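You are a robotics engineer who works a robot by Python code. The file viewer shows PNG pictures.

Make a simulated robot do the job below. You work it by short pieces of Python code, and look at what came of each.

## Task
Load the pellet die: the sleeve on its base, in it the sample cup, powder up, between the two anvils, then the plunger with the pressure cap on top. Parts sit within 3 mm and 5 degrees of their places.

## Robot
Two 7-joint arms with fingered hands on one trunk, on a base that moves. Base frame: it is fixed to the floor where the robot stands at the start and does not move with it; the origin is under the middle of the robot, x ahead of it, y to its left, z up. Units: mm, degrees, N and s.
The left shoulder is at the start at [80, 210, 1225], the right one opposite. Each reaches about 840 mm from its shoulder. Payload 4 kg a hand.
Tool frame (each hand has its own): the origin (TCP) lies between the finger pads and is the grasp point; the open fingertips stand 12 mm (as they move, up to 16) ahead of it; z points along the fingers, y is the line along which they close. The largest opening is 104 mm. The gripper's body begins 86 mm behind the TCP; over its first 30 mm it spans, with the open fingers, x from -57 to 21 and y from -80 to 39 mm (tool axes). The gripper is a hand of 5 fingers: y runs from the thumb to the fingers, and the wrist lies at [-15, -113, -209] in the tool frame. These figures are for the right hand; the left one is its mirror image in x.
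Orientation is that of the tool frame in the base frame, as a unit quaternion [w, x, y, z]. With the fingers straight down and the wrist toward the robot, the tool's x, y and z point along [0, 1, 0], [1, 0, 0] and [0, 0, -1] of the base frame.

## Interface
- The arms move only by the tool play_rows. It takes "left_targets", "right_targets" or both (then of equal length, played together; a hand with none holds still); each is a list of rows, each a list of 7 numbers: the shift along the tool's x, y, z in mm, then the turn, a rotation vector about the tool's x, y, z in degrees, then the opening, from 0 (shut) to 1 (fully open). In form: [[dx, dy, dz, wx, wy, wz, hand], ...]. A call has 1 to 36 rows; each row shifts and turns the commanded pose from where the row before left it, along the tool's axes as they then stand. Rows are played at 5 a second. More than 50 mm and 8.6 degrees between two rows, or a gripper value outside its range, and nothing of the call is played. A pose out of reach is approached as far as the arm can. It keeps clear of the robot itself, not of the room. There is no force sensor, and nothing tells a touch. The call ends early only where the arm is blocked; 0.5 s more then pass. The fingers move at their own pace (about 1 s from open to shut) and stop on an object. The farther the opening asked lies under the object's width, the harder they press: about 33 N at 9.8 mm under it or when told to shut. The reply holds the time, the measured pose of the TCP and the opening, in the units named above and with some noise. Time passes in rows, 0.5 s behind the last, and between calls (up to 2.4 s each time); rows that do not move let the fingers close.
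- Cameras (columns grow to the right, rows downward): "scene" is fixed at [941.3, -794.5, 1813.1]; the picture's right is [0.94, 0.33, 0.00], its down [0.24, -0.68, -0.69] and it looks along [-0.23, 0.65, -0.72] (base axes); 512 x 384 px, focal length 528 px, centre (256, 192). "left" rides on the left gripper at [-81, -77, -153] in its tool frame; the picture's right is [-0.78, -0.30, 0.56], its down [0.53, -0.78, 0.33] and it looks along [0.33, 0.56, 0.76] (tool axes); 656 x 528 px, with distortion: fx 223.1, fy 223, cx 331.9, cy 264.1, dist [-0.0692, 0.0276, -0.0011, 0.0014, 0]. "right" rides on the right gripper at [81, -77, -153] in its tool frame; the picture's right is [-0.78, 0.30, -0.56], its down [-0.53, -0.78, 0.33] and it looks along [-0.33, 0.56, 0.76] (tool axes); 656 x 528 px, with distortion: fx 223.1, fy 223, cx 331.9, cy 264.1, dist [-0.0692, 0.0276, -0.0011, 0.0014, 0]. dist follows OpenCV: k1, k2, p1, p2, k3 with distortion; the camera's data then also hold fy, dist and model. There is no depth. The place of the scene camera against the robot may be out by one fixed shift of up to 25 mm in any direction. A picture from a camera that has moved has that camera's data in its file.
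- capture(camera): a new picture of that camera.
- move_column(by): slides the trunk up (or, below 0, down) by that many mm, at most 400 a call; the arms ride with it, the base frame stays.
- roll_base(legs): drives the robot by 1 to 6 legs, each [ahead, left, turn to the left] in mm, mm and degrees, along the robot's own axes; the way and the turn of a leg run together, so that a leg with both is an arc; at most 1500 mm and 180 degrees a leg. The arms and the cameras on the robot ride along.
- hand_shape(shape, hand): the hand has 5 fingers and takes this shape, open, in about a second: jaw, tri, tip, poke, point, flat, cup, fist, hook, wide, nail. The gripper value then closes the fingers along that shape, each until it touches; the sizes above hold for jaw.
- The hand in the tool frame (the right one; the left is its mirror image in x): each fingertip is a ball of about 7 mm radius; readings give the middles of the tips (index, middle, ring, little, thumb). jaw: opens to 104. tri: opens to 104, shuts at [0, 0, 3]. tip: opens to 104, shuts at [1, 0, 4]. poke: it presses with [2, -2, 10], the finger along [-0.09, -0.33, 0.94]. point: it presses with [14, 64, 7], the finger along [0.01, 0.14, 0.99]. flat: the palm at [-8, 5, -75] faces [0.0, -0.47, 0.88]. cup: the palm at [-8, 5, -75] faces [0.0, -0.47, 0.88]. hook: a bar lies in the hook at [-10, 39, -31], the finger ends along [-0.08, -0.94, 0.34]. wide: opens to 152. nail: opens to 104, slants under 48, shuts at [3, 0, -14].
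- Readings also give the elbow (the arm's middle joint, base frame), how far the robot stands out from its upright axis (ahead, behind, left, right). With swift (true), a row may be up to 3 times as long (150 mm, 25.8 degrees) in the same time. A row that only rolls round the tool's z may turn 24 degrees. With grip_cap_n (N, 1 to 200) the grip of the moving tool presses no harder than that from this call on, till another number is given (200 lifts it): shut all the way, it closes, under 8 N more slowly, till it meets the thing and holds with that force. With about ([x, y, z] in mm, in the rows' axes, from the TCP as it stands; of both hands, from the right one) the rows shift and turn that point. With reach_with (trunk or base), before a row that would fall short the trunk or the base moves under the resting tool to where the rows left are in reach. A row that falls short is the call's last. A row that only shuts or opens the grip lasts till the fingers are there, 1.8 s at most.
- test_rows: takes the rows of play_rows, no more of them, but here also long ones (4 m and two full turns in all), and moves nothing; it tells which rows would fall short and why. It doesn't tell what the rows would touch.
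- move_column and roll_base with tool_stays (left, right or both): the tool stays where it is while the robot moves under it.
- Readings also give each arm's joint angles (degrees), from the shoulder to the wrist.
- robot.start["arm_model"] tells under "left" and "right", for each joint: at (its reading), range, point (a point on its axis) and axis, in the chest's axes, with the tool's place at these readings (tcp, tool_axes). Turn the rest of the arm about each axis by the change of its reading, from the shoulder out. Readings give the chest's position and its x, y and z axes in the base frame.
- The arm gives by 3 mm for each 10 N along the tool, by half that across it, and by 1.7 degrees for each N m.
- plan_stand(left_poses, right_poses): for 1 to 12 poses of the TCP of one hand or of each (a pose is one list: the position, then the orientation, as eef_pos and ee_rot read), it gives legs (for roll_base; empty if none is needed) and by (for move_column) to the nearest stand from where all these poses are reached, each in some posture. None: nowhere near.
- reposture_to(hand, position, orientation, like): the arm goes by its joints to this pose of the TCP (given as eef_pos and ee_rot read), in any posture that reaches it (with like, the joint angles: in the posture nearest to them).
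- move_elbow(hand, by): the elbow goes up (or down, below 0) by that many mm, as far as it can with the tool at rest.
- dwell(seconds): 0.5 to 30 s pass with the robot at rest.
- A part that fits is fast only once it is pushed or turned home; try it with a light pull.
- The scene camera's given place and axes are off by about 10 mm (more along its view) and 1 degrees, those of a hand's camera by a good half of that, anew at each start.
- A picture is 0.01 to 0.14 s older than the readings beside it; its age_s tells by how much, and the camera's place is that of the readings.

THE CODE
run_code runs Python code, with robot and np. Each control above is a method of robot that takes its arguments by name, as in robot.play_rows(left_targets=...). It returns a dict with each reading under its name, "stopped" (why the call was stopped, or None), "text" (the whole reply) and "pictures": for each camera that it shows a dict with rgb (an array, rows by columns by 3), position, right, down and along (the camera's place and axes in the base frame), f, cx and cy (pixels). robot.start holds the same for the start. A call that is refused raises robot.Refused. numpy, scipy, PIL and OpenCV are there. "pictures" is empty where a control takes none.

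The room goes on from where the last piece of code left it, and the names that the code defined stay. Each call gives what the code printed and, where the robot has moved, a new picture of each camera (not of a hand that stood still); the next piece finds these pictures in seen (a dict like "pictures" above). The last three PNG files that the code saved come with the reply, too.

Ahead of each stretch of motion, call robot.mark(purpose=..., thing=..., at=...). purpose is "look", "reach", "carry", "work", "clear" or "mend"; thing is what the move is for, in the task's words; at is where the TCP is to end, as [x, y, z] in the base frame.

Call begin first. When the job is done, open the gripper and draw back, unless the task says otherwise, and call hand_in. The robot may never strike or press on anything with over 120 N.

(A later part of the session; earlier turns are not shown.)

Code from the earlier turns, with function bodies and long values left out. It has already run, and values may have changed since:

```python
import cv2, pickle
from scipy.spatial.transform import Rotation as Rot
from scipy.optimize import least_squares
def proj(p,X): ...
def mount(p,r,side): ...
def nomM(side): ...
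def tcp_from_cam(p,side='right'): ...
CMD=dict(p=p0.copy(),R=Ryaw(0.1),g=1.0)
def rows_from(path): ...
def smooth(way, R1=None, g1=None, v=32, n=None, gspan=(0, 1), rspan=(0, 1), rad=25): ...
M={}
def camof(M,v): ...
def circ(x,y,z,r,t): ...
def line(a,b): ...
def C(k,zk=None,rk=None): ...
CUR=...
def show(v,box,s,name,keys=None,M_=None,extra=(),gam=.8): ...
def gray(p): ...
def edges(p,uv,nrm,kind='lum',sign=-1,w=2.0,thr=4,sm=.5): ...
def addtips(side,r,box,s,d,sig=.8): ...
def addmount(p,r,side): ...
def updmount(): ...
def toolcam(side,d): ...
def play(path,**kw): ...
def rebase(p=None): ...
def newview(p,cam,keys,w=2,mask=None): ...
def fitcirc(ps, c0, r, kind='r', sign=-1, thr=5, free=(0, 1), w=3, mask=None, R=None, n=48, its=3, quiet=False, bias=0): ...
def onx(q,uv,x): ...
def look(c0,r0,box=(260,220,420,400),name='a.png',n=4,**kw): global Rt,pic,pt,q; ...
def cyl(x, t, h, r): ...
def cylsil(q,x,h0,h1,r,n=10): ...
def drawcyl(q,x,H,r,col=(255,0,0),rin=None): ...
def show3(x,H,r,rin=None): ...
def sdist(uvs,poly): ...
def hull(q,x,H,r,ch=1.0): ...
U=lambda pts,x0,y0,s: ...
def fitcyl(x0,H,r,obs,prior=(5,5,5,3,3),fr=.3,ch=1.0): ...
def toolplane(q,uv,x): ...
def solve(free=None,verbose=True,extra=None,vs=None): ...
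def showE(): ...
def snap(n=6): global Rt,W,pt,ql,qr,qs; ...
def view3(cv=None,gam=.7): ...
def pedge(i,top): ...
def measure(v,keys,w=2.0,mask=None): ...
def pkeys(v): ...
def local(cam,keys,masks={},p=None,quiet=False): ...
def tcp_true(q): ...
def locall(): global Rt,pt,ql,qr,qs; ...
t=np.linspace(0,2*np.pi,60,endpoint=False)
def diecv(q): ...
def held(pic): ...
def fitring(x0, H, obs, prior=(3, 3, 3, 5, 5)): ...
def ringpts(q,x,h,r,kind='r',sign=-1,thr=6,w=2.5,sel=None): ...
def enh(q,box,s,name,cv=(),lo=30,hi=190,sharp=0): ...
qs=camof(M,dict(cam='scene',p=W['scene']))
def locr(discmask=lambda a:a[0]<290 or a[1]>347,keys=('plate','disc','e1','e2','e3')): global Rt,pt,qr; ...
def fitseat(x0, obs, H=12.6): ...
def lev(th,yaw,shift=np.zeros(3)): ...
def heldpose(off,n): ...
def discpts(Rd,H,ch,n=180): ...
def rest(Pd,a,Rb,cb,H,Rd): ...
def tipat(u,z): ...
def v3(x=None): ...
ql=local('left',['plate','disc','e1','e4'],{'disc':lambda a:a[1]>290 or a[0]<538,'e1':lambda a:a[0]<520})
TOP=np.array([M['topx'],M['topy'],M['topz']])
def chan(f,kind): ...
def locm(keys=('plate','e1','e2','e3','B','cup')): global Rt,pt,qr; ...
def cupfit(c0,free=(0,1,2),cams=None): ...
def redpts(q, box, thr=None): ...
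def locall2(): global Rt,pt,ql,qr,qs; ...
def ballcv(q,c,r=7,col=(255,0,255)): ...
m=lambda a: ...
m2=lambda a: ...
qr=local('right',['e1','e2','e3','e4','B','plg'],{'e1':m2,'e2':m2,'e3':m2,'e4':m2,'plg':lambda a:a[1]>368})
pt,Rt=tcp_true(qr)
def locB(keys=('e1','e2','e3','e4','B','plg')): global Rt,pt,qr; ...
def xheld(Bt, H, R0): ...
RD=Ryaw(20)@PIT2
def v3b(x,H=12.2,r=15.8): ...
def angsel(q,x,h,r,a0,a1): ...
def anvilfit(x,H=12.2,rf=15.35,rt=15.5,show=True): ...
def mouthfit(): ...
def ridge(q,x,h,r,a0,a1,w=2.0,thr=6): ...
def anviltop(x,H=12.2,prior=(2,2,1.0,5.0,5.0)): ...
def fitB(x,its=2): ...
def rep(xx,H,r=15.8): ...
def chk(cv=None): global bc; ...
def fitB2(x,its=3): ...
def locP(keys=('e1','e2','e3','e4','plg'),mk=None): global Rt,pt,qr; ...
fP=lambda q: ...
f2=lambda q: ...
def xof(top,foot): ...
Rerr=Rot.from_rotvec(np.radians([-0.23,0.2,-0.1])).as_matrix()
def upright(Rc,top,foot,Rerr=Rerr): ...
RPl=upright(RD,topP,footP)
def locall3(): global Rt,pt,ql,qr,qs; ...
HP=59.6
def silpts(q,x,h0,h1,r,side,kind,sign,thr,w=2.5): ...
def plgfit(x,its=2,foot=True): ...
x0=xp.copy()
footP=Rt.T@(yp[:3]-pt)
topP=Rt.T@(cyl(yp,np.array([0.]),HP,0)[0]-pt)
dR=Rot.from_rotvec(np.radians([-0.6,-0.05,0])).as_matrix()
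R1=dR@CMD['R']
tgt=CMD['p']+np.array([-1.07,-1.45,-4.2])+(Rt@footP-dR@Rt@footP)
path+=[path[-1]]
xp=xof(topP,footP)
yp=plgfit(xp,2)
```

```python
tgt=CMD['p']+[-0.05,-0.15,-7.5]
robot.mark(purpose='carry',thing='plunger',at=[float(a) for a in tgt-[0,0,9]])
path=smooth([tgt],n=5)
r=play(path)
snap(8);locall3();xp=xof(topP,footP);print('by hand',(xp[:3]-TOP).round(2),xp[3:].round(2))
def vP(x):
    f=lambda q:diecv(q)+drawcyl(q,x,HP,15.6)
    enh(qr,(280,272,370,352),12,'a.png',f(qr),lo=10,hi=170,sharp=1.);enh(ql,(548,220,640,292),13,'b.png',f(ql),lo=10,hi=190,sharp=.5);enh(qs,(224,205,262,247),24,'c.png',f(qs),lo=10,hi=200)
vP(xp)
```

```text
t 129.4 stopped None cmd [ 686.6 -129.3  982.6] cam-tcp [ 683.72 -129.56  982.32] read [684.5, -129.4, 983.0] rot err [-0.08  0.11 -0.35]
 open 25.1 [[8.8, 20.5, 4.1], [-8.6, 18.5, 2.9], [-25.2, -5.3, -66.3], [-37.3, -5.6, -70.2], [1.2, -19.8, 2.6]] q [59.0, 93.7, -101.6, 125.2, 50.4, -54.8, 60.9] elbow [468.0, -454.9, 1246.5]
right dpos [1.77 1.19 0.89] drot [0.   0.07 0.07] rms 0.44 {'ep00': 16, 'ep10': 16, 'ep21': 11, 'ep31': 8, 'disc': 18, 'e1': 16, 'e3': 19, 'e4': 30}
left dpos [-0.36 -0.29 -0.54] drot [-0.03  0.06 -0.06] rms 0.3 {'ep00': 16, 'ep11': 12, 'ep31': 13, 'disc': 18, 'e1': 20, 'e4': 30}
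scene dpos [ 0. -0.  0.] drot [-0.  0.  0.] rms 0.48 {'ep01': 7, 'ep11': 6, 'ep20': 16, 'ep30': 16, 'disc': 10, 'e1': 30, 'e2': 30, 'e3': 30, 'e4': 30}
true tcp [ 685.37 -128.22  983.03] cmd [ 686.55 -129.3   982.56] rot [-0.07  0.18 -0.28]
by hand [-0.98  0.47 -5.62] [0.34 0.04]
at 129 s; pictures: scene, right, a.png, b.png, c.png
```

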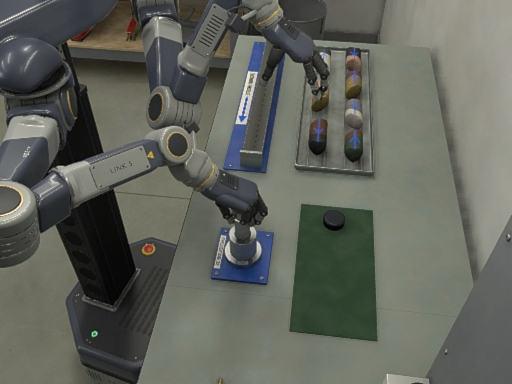

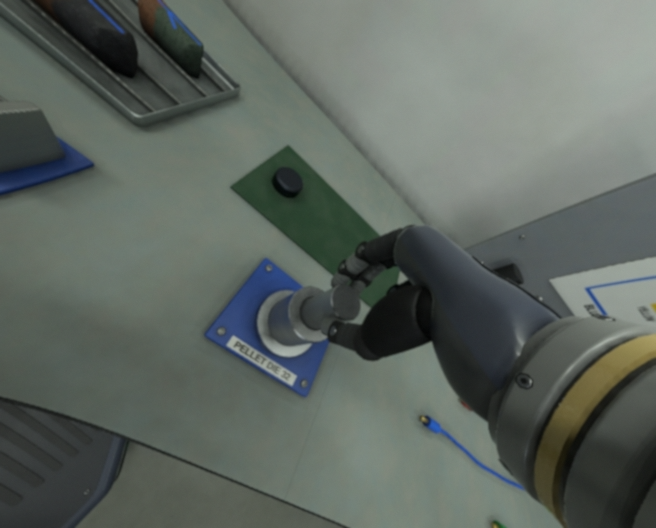

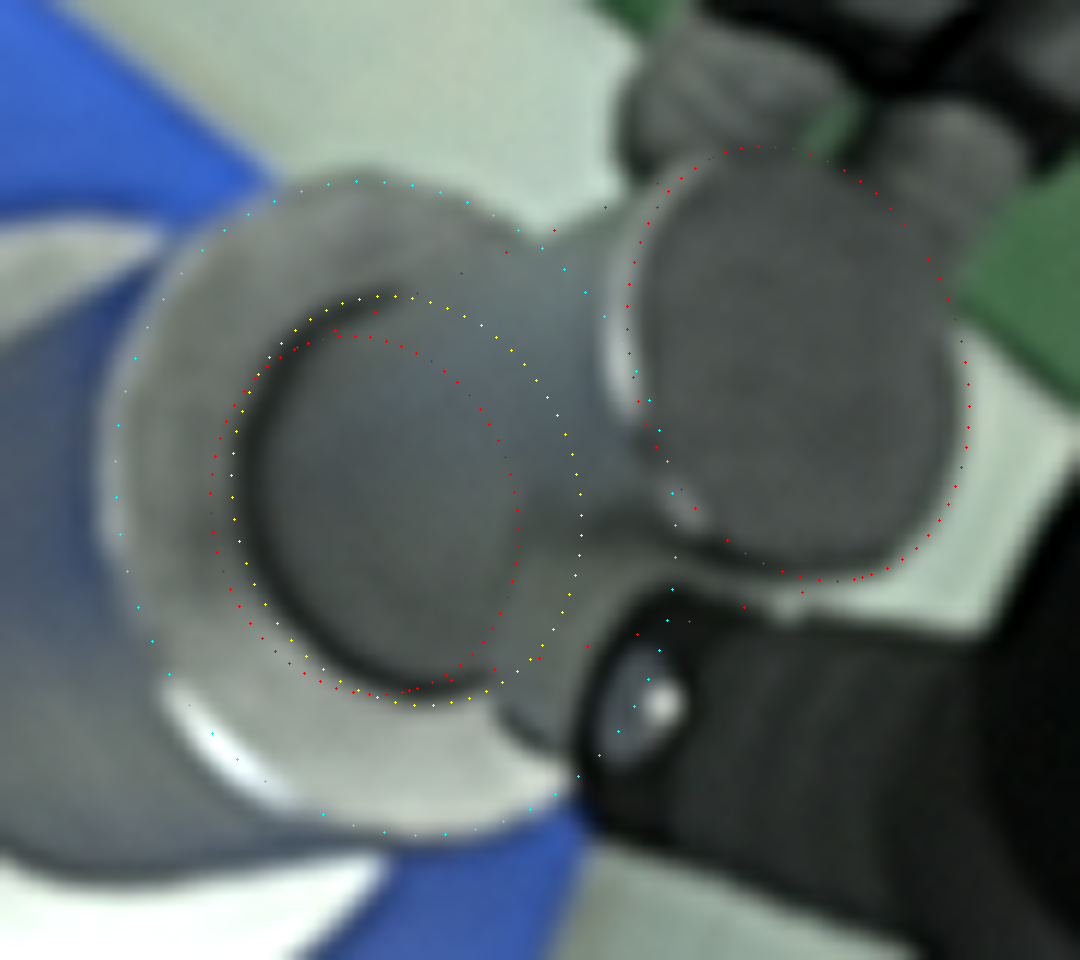

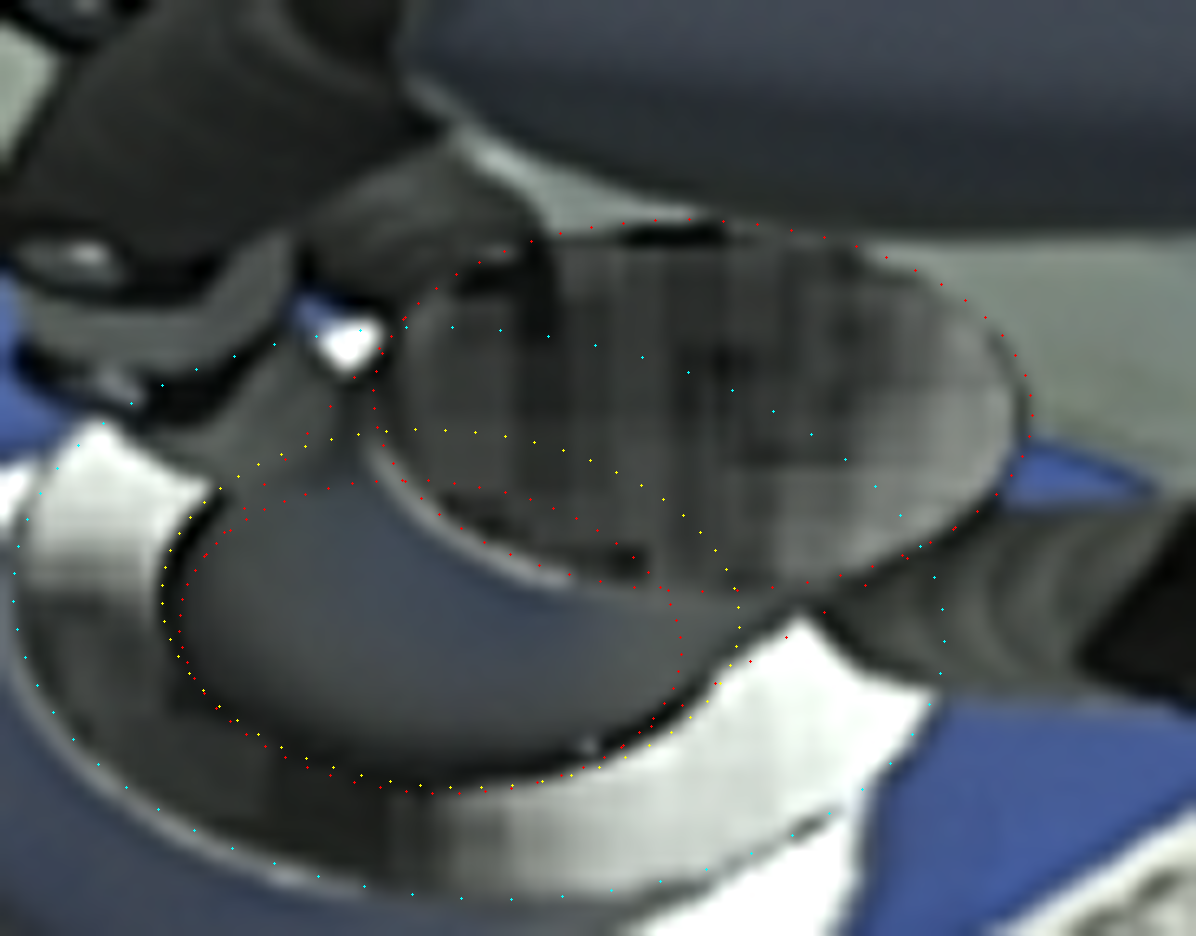

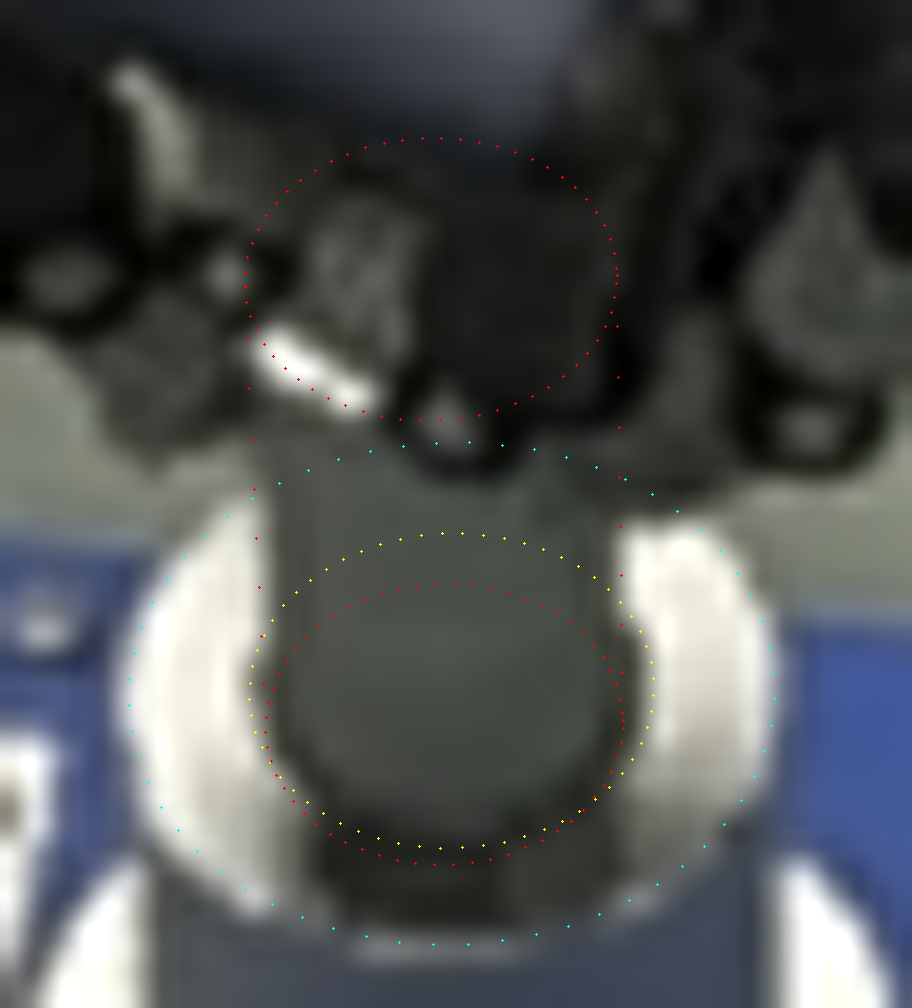

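```python
tgt=CMD['p']+[0.55,-0.35,-9.6]
robot.mark(purpose='carry',thing='plunger',at=[float(a) for a in tgt])
path=smooth([tgt],n=5)
r=play(path)
snap(8);locall3();xp=xof(topP,footP);print('by hand',(xp[:3]-TOP).round(2),xp[3:].round(2));vP(xp)
```

```text
t 130.8 stopped None cmd [ 687.1 -129.7  973. ] cam-tcp [ 687.04 -129.32  974.37] read [686.2, -128.7, 975.1] rot err [-0.02  0.05 -0.25]
 open 26.0 [[8.8, 20.5, 4.1], [-8.6, 18.5, 2.9], [-25.2, -5.3, -66.3], [-37.3, -5.6, -70.2], [1.1, -20.5, 3.5]] q [59.0, 92.1, -103.0, 124.8, 48.3, -54.4, 61.1] elbow [468.2, -457.6, 1238.0]
right dpos [-0.81  0.83  0.73] drot [ 0.02  0.12 -0.01] rms 0.41 {'ep00': 16, 'ep10': 16, 'ep21': 10, 'ep31': 7, 'disc': 18, 'e1': 15, 'e3': 20, 'e4': 30}
left dpos [-0.33 -0.33 -0.59] drot [-0.03  0.06 -0.06] rms 0.33 {'ep00': 16, 'ep11': 12, 'ep31': 12, 'disc': 18, 'e1': 20, 'e4': 30}
scene dpos [ 0. -0.  0.] drot [-0.  0.  0.] rms 0.47 {'ep01': 7, 'ep11': 5, 'ep20': 16, 'ep30': 16, 'disc': 10, 'e1': 30, 'e2': 30, 'e3': 30, 'e4': 30}
true tcp [ 685.9  -128.48  974.83] cmd [ 687.1  -129.65  972.96] rot [-0.    0.18 -0.26]
by hand [ -0.45   0.27 -13.82] [0.41 0.04]
at 131 s; pictures: scene, right, a.png, b.png, c.png
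```

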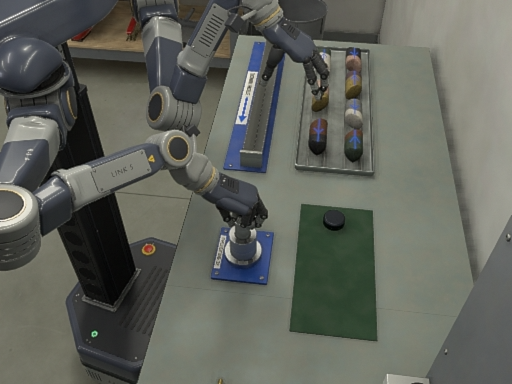

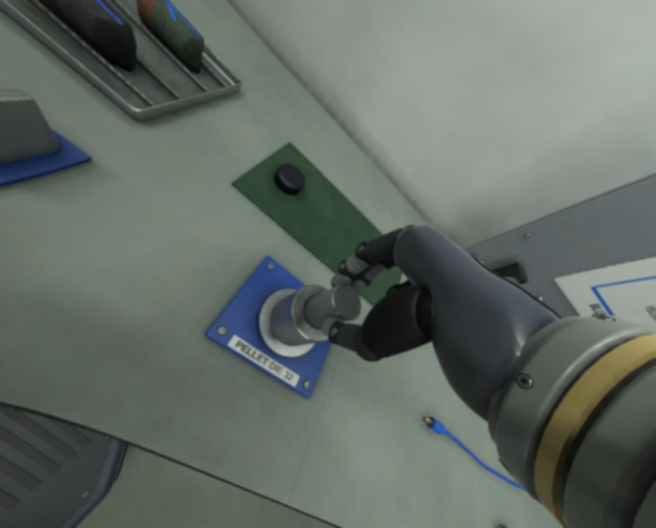

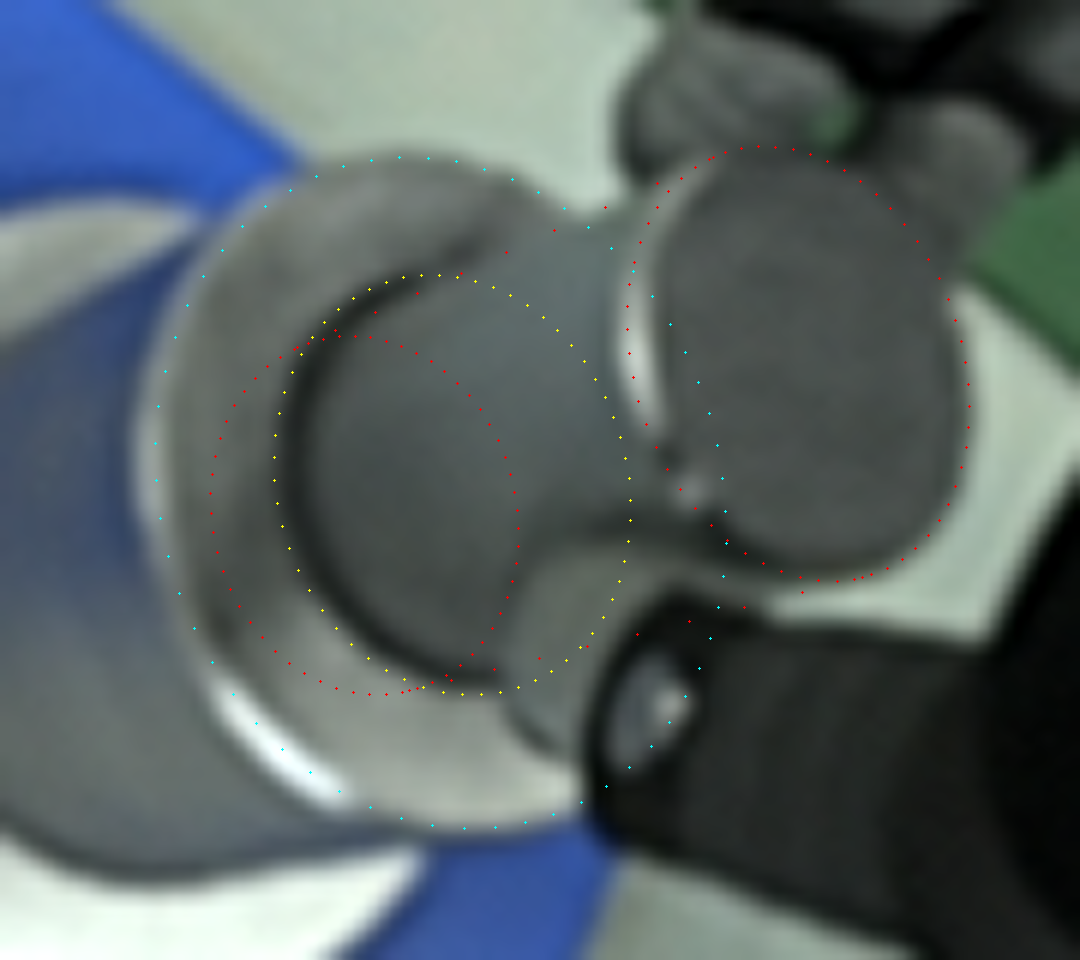

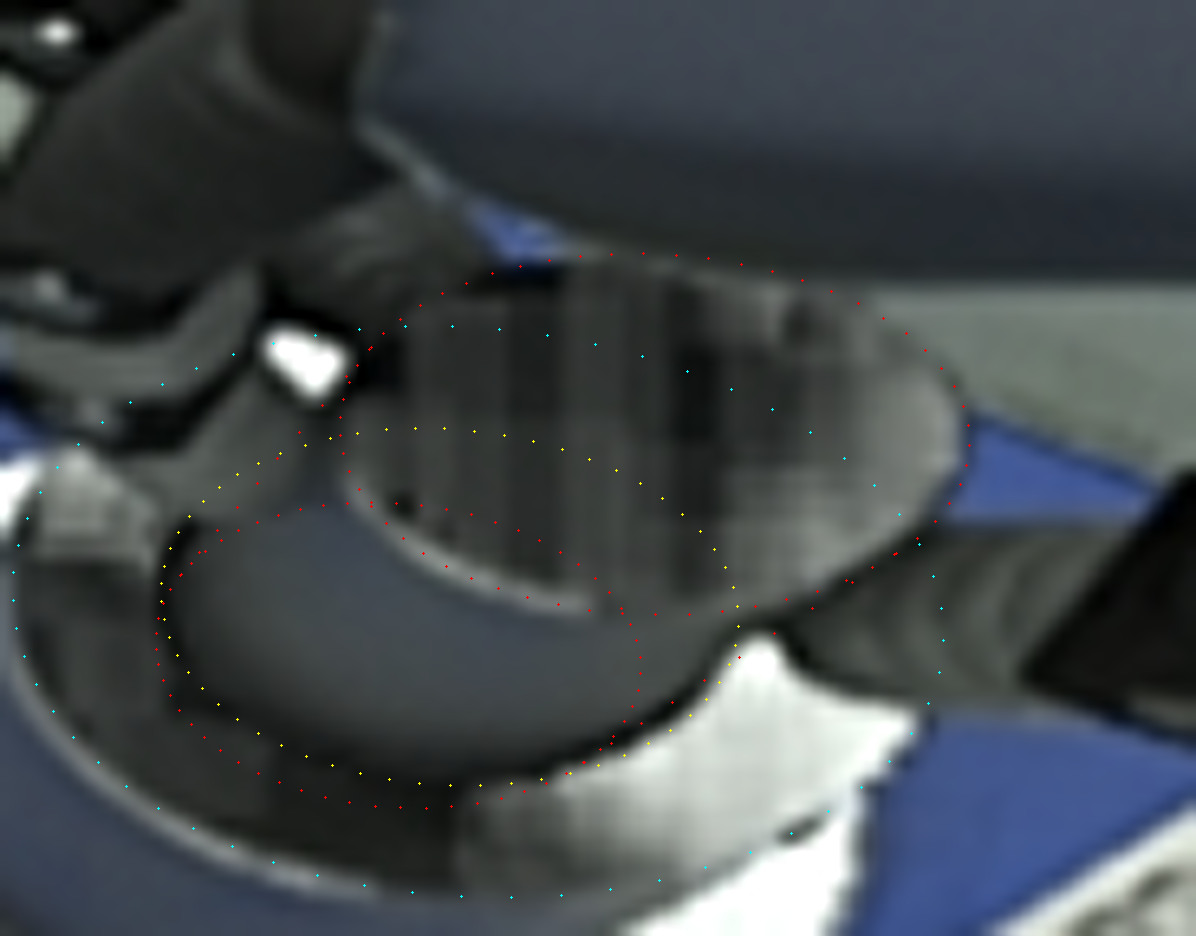

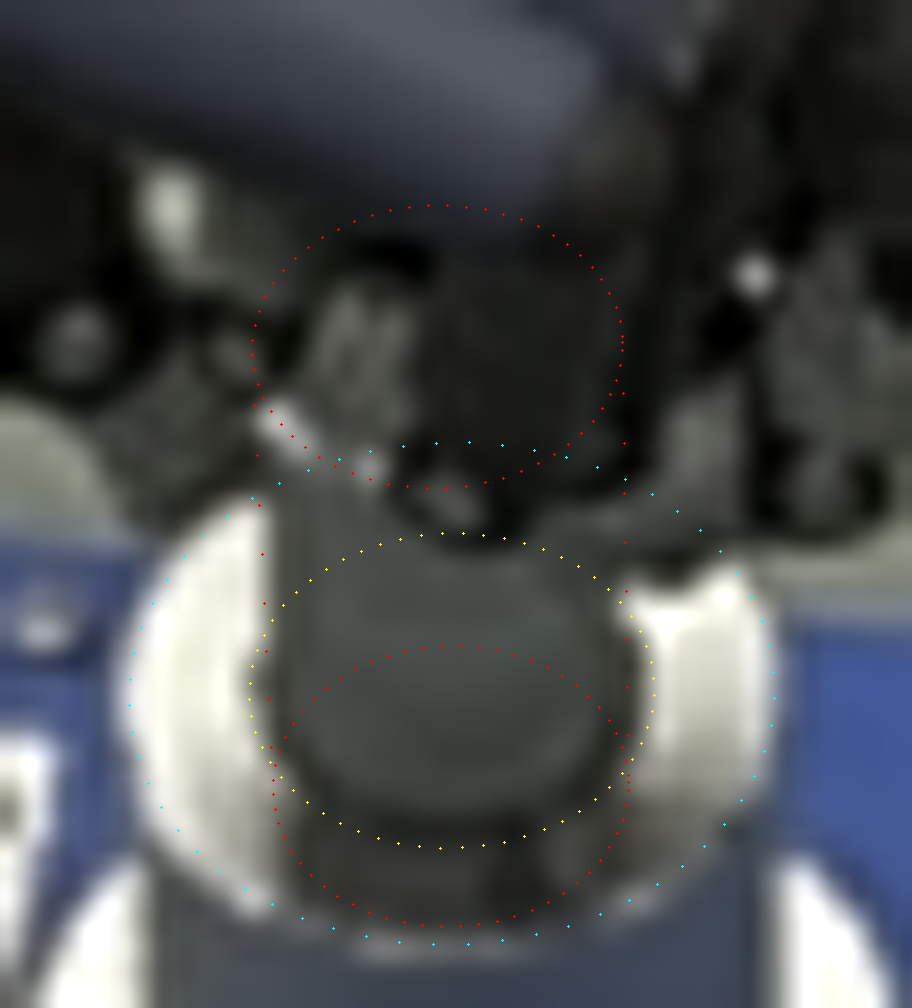

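```python
Cc=np.array([M['capx'],M['capy'],880.0])
gC=Cc-RD@np.array([0,0.9,-4.0]);print(gC)
tgt=gC+[1.5,-0.2,1.2]+[0,0,21]
p0=CMD['p'].copy()
pre=[(p0,CMD['R'],0.40)]
save=dict(CMD);CMD['g']=0.40
pathC=smooth([p0+[0,0,33],[775,-112,1004],[838,-45,925],tgt+[0,-4,12],tgt],R1=RD,g1=0.63,v=30,gspan=(0,.4),rad=22);pathC+=[pathC[-1]]
CMD.update(save)
def boxd(p): return np.linalg.norm(np.maximum(0,np.maximum([644,69,1150]-p,p-[786,151,1400])))
for q,Q,g in pathC:
    cam=q+Q@[81,-77,-153];wr=q+Q@[-15,-113,-209];th=q+Q@[0,-7.5-52*g,11.5]
    print(q.round(0),round(g,2),'cam-left',boxd(cam).round(),'wrist-left',boxd(wr).round(),'cam-elbow',np.linalg.norm(cam-[486,-6,1118]).round(),'thumb',(th-[687,-127,983]).round())
rr=robot.test_rows(right_targets=rows_from(pre+pathC+[(tgt-[0,0,21],RD,0.63)]));print(rr['text'][:600])
```

```text
[847.19705497  32.259305   875.97506094]
[ 687. -130.  977.] 0.44 cam-left 165.0 wrist-left 261.0 cam-elbow 118.0 thumb [-28. -13. -20.]
[ 687. -130.  987.] 0.47 cam-left 164.0 wrist-left 261.0 cam-elbow 119.0 thumb [-29. -14. -10.]
[ 692. -129. 1001.] 0.51 cam-left 160.0 wrist-left 259.0 cam-elbow 125.0 thumb [-27. -13.   5.]
[ 711. -125. 1005.] 0.54 cam-left 150.0 wrist-left 251.0 cam-elbow 140.0 thumb [ -9. -10.   9.]
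[ 734. -120. 1005.] 0.58 cam-left 141.0 wrist-left 243.0 cam-elbow 159.0 thumb [12. -6.  9.]
[ 760. -115. 1004.] 0.62 cam-left 134.0 wrist-left 237.0 cam-elbow 181.0 thumb [37. -1.  8.]
[ 783. -103.  993.] 0.63 cam-left 123.0 wrist-left 225.0 cam-elbow 198.0 thumb [59. 11. -3.]
[799. -86. 974.] 0.63 cam-left 110.0 wrist-left 209.0 cam-elbow 209.0 thumb [ 75.  27. -22.]
[815. -70. 954.] 0.63 cam-left 101.0 wrist-left 193.0 cam-elbow 223.0 thumb [ 90.  43. -42.]
[829. -54. 936.] 0.63 cam-left 98.0 wrist-left 177.0 cam-elbow 240.0 thumb [105.  59. -60.]
[839. -33. 923.] 0.63 cam-left 94.0 wrist-left 158.0 cam-elbow 253.0 thumb [115.  81. -73.]
[843. -10. 918.] 0.63 cam-left 87.0 wrist-left 136.0 cam-elbow 261.0 thumb [119. 104. -78.]
[846.  10. 914.] 0.63 cam-left 87.0 wrist-left 118.0 cam-elbow 269.0 thumb [122. 123. -82.]
[848.  25. 909.] 0.63 cam-left 90.0 wrist-left 105.0 cam-elbow 276.0 thumb [124. 138. -87.]
[849.  31. 902.] 0.63 cam-left 98.0 wrist-left 102.0 cam-elbow 280.0 thumb [124. 144. -94.]
[849.  32. 898.] 0.63 cam-left 101.0 wrist-left 103.0 cam-elbow 281.0 thumb [124. 145. -98.]
[849.  32. 898.] 0.63 cam-left 101.0 wrist-left 103.0 cam-elbow 281.0 thumb [124. 145. -98.]
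every row is in reach
right fingertips at the last pose, as now bent (base frame): [[863.0, 48.0, 873.0], [868.0, 31.0, 874.0], [850.0, 7.0, 943.0], [853.0, -5.0, 947.0], [828.0, 27.0, 873.0]]
at 131 s; pictures: scene
```

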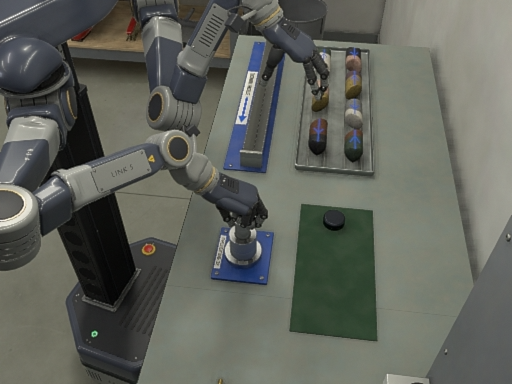

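```python
robot.mark(purpose='clear',thing='plunger',at=[float(a) for a in p0])
r=play(pre)
robot.mark(purpose='reach',thing='pressure cap',at=[float(a) for a in gC])
r=play(pathC)
snap(8)
fC=lambda q:[(proj(q,circ(Cc[0],Cc[1],880,22.5,t)),(0,255,255)),(proj(q,circ(Cc[0],Cc[1],861,24,t)),(255,255,0))]+[(proj(q,CUR[k](M,np.linspace(0,1,80))),(255,0,0)) for k in('e1','e2','e3','e4')]
enh(qr,(270,245,390,365),8,'a.png',fC(qr),lo=5,hi=130,sharp=1.)
xp=np.r_[TOP+[0,0,-14],0,0]
enh(ql,(548,220,640,292),13,'b.png',diecv(ql)+drawcyl(ql,xp,HP,15.6),lo=10,hi=220,sharp=.5)
```

```text
t 132.3 stopped None cmd [ 687.1 -129.7  973. ] cam-tcp [ 685.81 -130.27  972.59] read [686.8, -128.8, 973.3] rot err [-0.01  0.03 -0.24]
 open 41.0 [[8.6, 27.3, 4.1], [-9.1, 27.9, 3.5], [-25.7, -7.3, -58.5], [-37.2, -8.6, -63.8], [1.3, -29.6, 3.4]] q [59.0, 91.9, -103.3, 124.8, 47.9, -54.4, 61.2] elbow [469.0, -458.8, 1239.8]
t 136.7 stopped None cmd [848.7  32.1 898.2] cam-tcp [849.08  31.34 895.95] read [846.5, 31.9, 898.0] rot err [-0.11  0.11 -0.03]
 open 65.5 [[9.6, 39.6, 3.4], [-8.7, 39.5, 3.7], [-24.6, -7.5, -54.4], [-35.7, -7.9, -61.8], [0.1, -40.8, 2.7]] q [14.6, 81.7, -104.4, 73.9, 52.2, -48.1, 57.9] elbow [612.6, -285.8, 1184.4]
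at 137 s; pictures: scene, right, a.png, b.png
```

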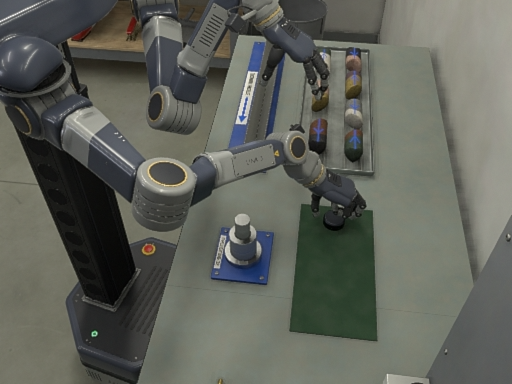

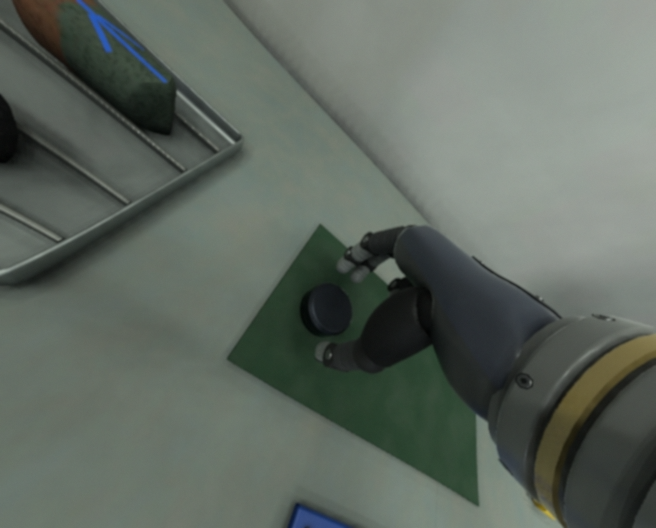

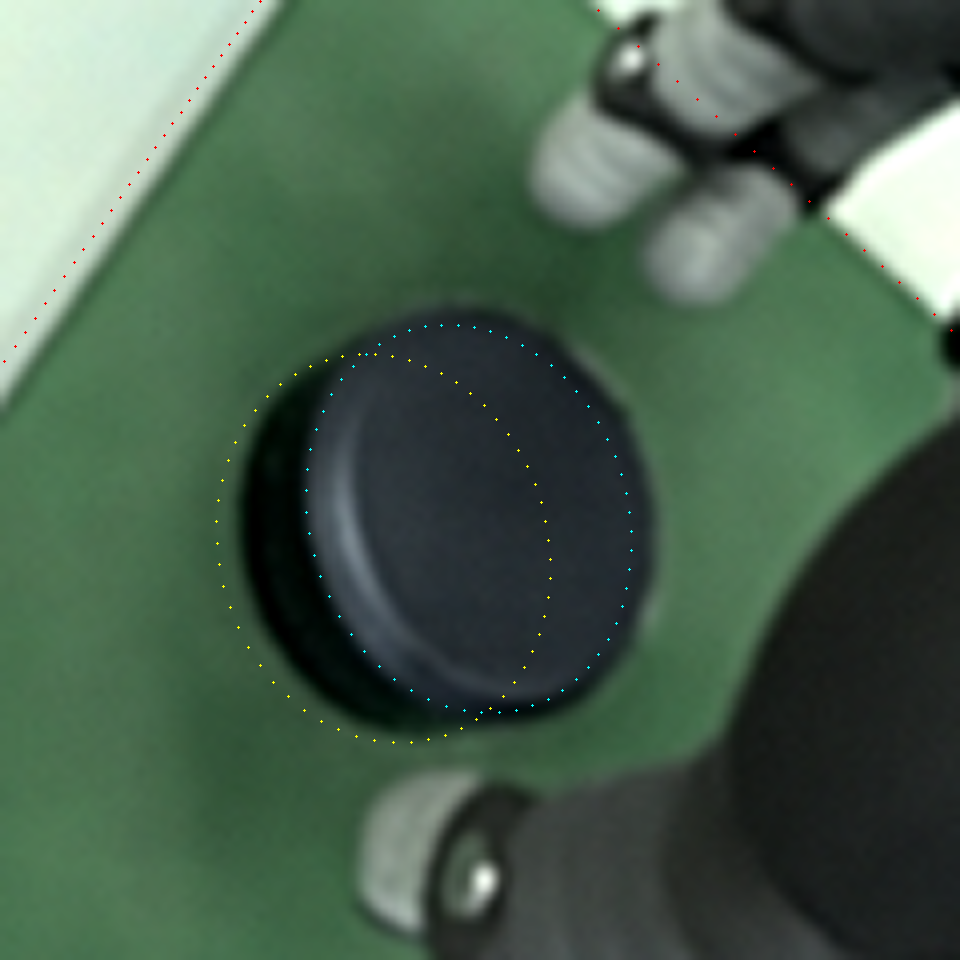

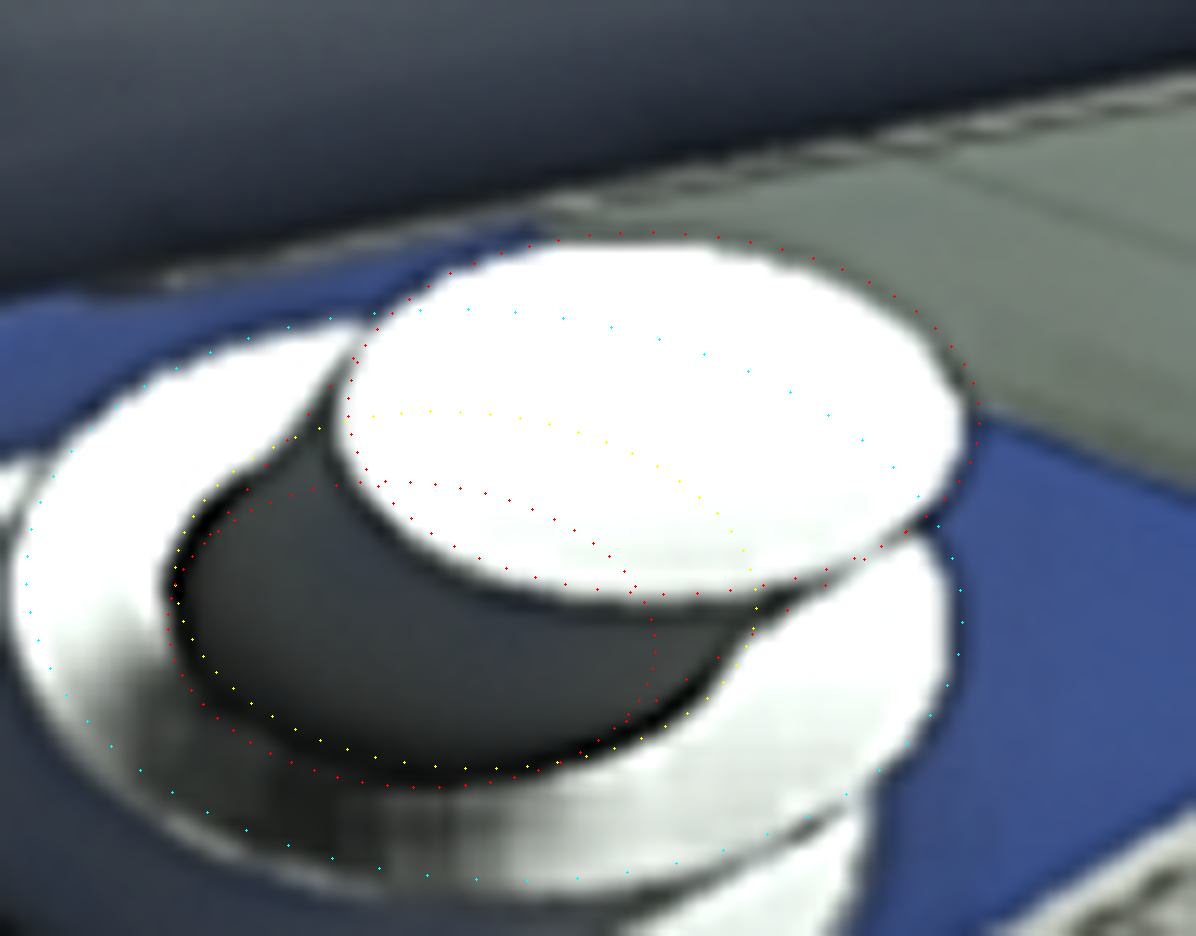

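```python
mk=lambda a:(a[0]<345 and a[1]<250) or a[0]<310 or (a[1]>385 and a[0]<470) or a[1]>430
locP(('e1','e2','e3','e4'),mk)
ql=local('left',['plate','disc','e4'],{'disc':lambda a:a[1]>290 or a[0]<538})
qs=local('scene',['plate','disc','e2','e3','e4'],{'disc':lambda a:a[1]>250})
# plunger top
xpt,ob=fitcirc([ql,qs],np.r_[TOP[:2],983.0],15.5,'lum',-1,10,free=(0,1,2,3),w=2.5)
print('plunger top',(xpt[:3]-TOP).round(2))
# cap outline against the mat
enh(qr,(285,270,365,350),12,'a.png',fC(qr),lo=5,hi=100,sharp=1.)
enh(qs,(222,205,266,249),20,'b.png',diecv(qs)+[(proj(qs,circ(*xpt,t)),(255,0,0))],lo=10,hi=230)
enh(qs,(315,200,355,240),22,'c.png',fC(qs),lo=0,hi=100)
```

```text
right dpos [-2.    1.6  -0.08] drot [-0.02 -0.03  0.03] rms 0.43 {'e1': 30, 'e2': 13, 'e4': 30}
true tcp [847.18  32.95 895.95] cmd [848.7   32.06 898.18] rot [-0.13  0.08  0.01]
left dpos [ 0.59 -1.11 -0.27] drot [-0.05 -0.03 -0.03] rms 0.49 {'ep00': 16, 'ep11': 12, 'ep21': 3, 'ep31': 12, 'disc': 16, 'e4': 25}
scene dpos [0. 0. 0.] drot [ 0. -0. -0.] rms 0.55 {'ep01': 7, 'ep11': 7, 'ep20': 16, 'ep30': 16, 'disc': 10, 'e2': 30, 'e3': 30, 'e4': 15}
circle [ 687.62 -127.52  983.1    15.33] n 96 rms 0.19
plunger top [ 0.42 -0.32 45.72]
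at 137 s; pictures: a.png, b.png, c.png
```

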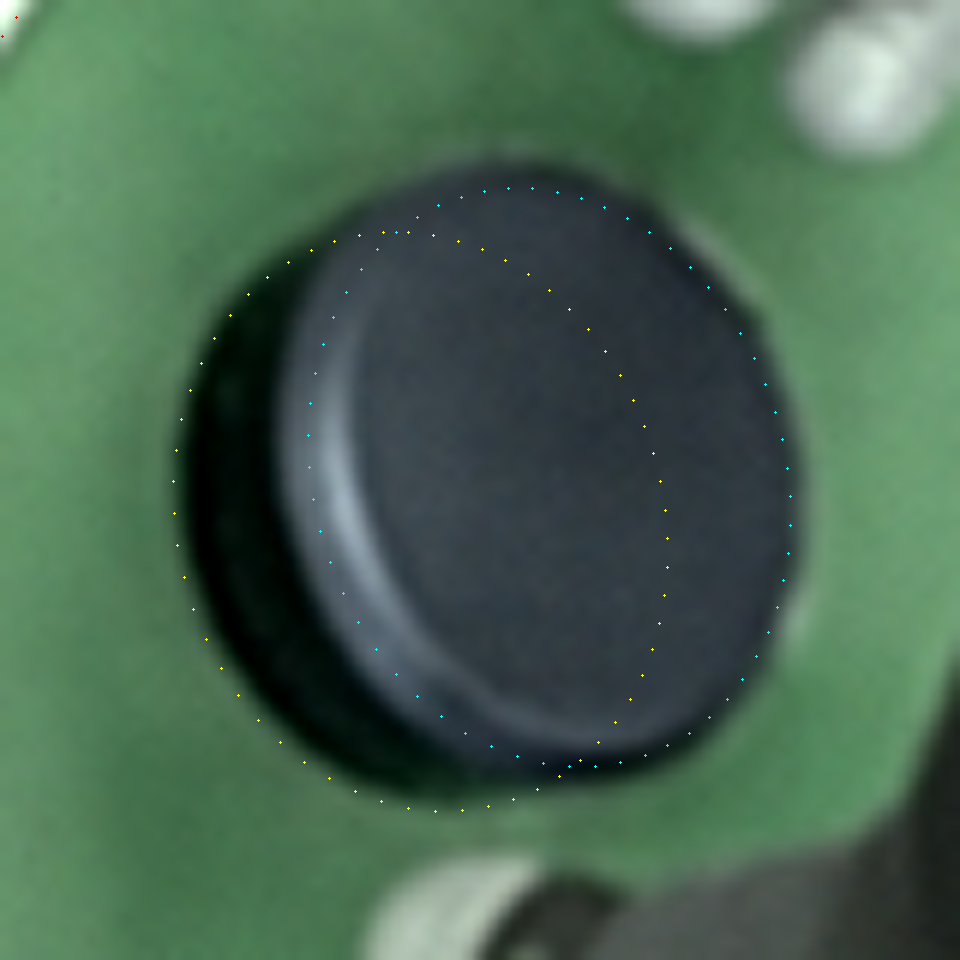

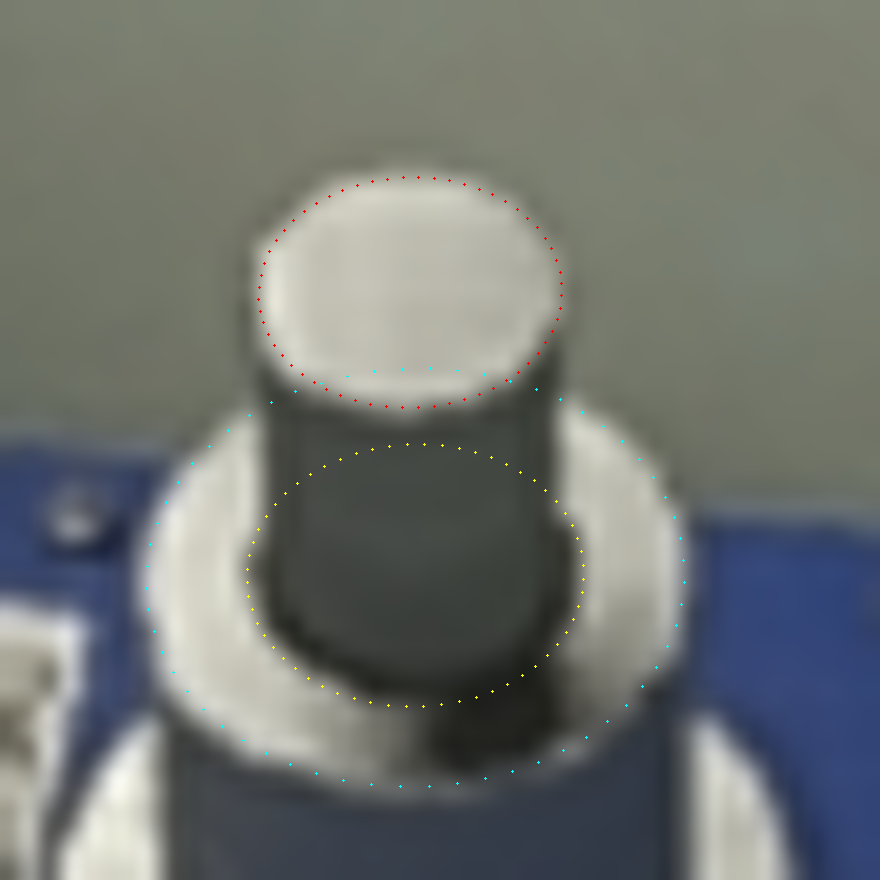

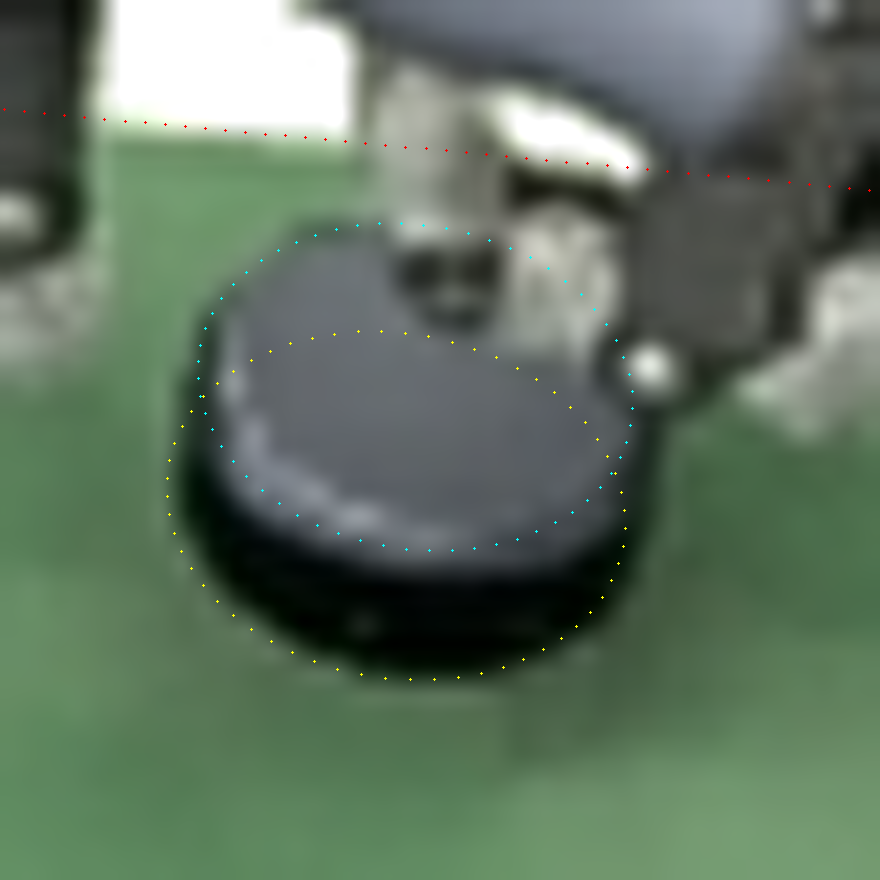

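```python
def caphull(q,x,H,r,ch):
    t_=np.linspace(0,2*np.pi,120,endpoint=False)
    uv=proj(q,np.vstack([cyl(x,t_,0,r-.5),cyl(x,t_,.5,r),cyl(x,t_,H-ch,r),cyl(x,t_,H,r-ch)]))
    i=cv2.convexHull(uv.astype(np.float32),returnPoints=False)[:,0];return uv[np.r_[i,i[0]]]
def hullpts(q,x,H,r,ch,kind,sign,thr,w=2.5,n=70,sel=None):
    hc=caphull(q,x,H,r,ch);s=np.r_[0,np.cumsum(np.linalg.norm(np.diff(hc,axis=0),axis=1))];ss=np.linspace(0,s[-1],n,endpoint=False)
    P=lambda a:np.c_[np.interp(a%s[-1],s,hc[:,0]),np.interp(a%s[-1],s,hc[:,1])]
    uv=P(ss);tg=P(ss+.7)-P(ss-.7);nn=np.c_[tg[:,1],-tg[:,0]];nn/=np.linalg.norm(nn,axis=1)[:,None];nn*=np.sign((nn*(uv-uv.mean(0))).sum(1))[:,None]
    return np.array([a[1] for a in edges(q,uv,nn,kind,sign,w,thr) if sel is None or sel(a[1])])
x0=np.r_[848.5,32.5,861,0,0]
pr=hullpts(qr,x0,19,24,3,'g',1,4);ps=hullpts(qs,x0,19,24,3,'g',1,4,sel=lambda a:a[1]>221 or a[0]<331)
pc=ringpts(qr,x0,16,24,'b',1,-1,2) if False else None
p2=ringpts(qr,x0,16,24,'b',-1,4,2.5,angsel(qr,x0,16,24,90,190));p3=ringpts(qs,x0,16,24,'b',-1,4,2.5,angsel(qs,x0,16,24,-130,-40))
tt=np.linspace(0,2*np.pi,120)
def fcap(v):
    x=np.r_[v[:2],861,0,0];H,r_,ch=v[2:]
    return np.r_[sdist(pr,caphull(qr,x,H,r_,ch))/.3,sdist(ps,caphull(qs,x,H,r_,ch))/.4,sdist(p2,proj(qr,cyl(x,tt,H-ch,r_)))/.3,sdist(p3,proj(qs,cyl(x,tt,H-ch,r_)))/.4,(ch-3)/.7]
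s=least_squares(fcap,[848.5,32.5,19,24,3],loss='soft_l1',diff_step=None,x_scale=1,jac=lambda v:np.array([(fcap(v+e)-fcap(v-e))/.1 for e in np.eye(5)*.05]).T)
print(s.x.round(2),s.fun.std().round(2),len(pr),len(ps),len(p2),len(p3))
xcap=np.r_[s.x[:2],861,0,0];HCp,RCp,CHp=s.x[2:]
fC=lambda q:[(caphull(q,xcap,HCp,RCp,CHp),(255,0,0)),(proj(q,cyl(xcap,t,HCp,RCp-CHp)),(0,255,255)),(proj(q,cyl(xcap,t,HCp-CHp,RCp)),(255,255,0))]
enh(qr,(285,270,365,350),12,'a.png',fC(qr)+[(pr,(0,255,0))],lo=5,hi=100,sharp=1.)
enh(qs,(315,200,355,240),22,'c.png',fC(qs)+[(ps,(0,255,0))],lo=0,hi=100)
print('cap foot in tool',(Rt.T@(xcap[:3]-pt)).round(2))
```

```text
[849.12  32.77  20.4   24.57   3.  ] 0.67 70 50 12 12
cap foot in tool [-0.77  0.79 34.99]
at 137 s; pictures: a.png, c.png
```

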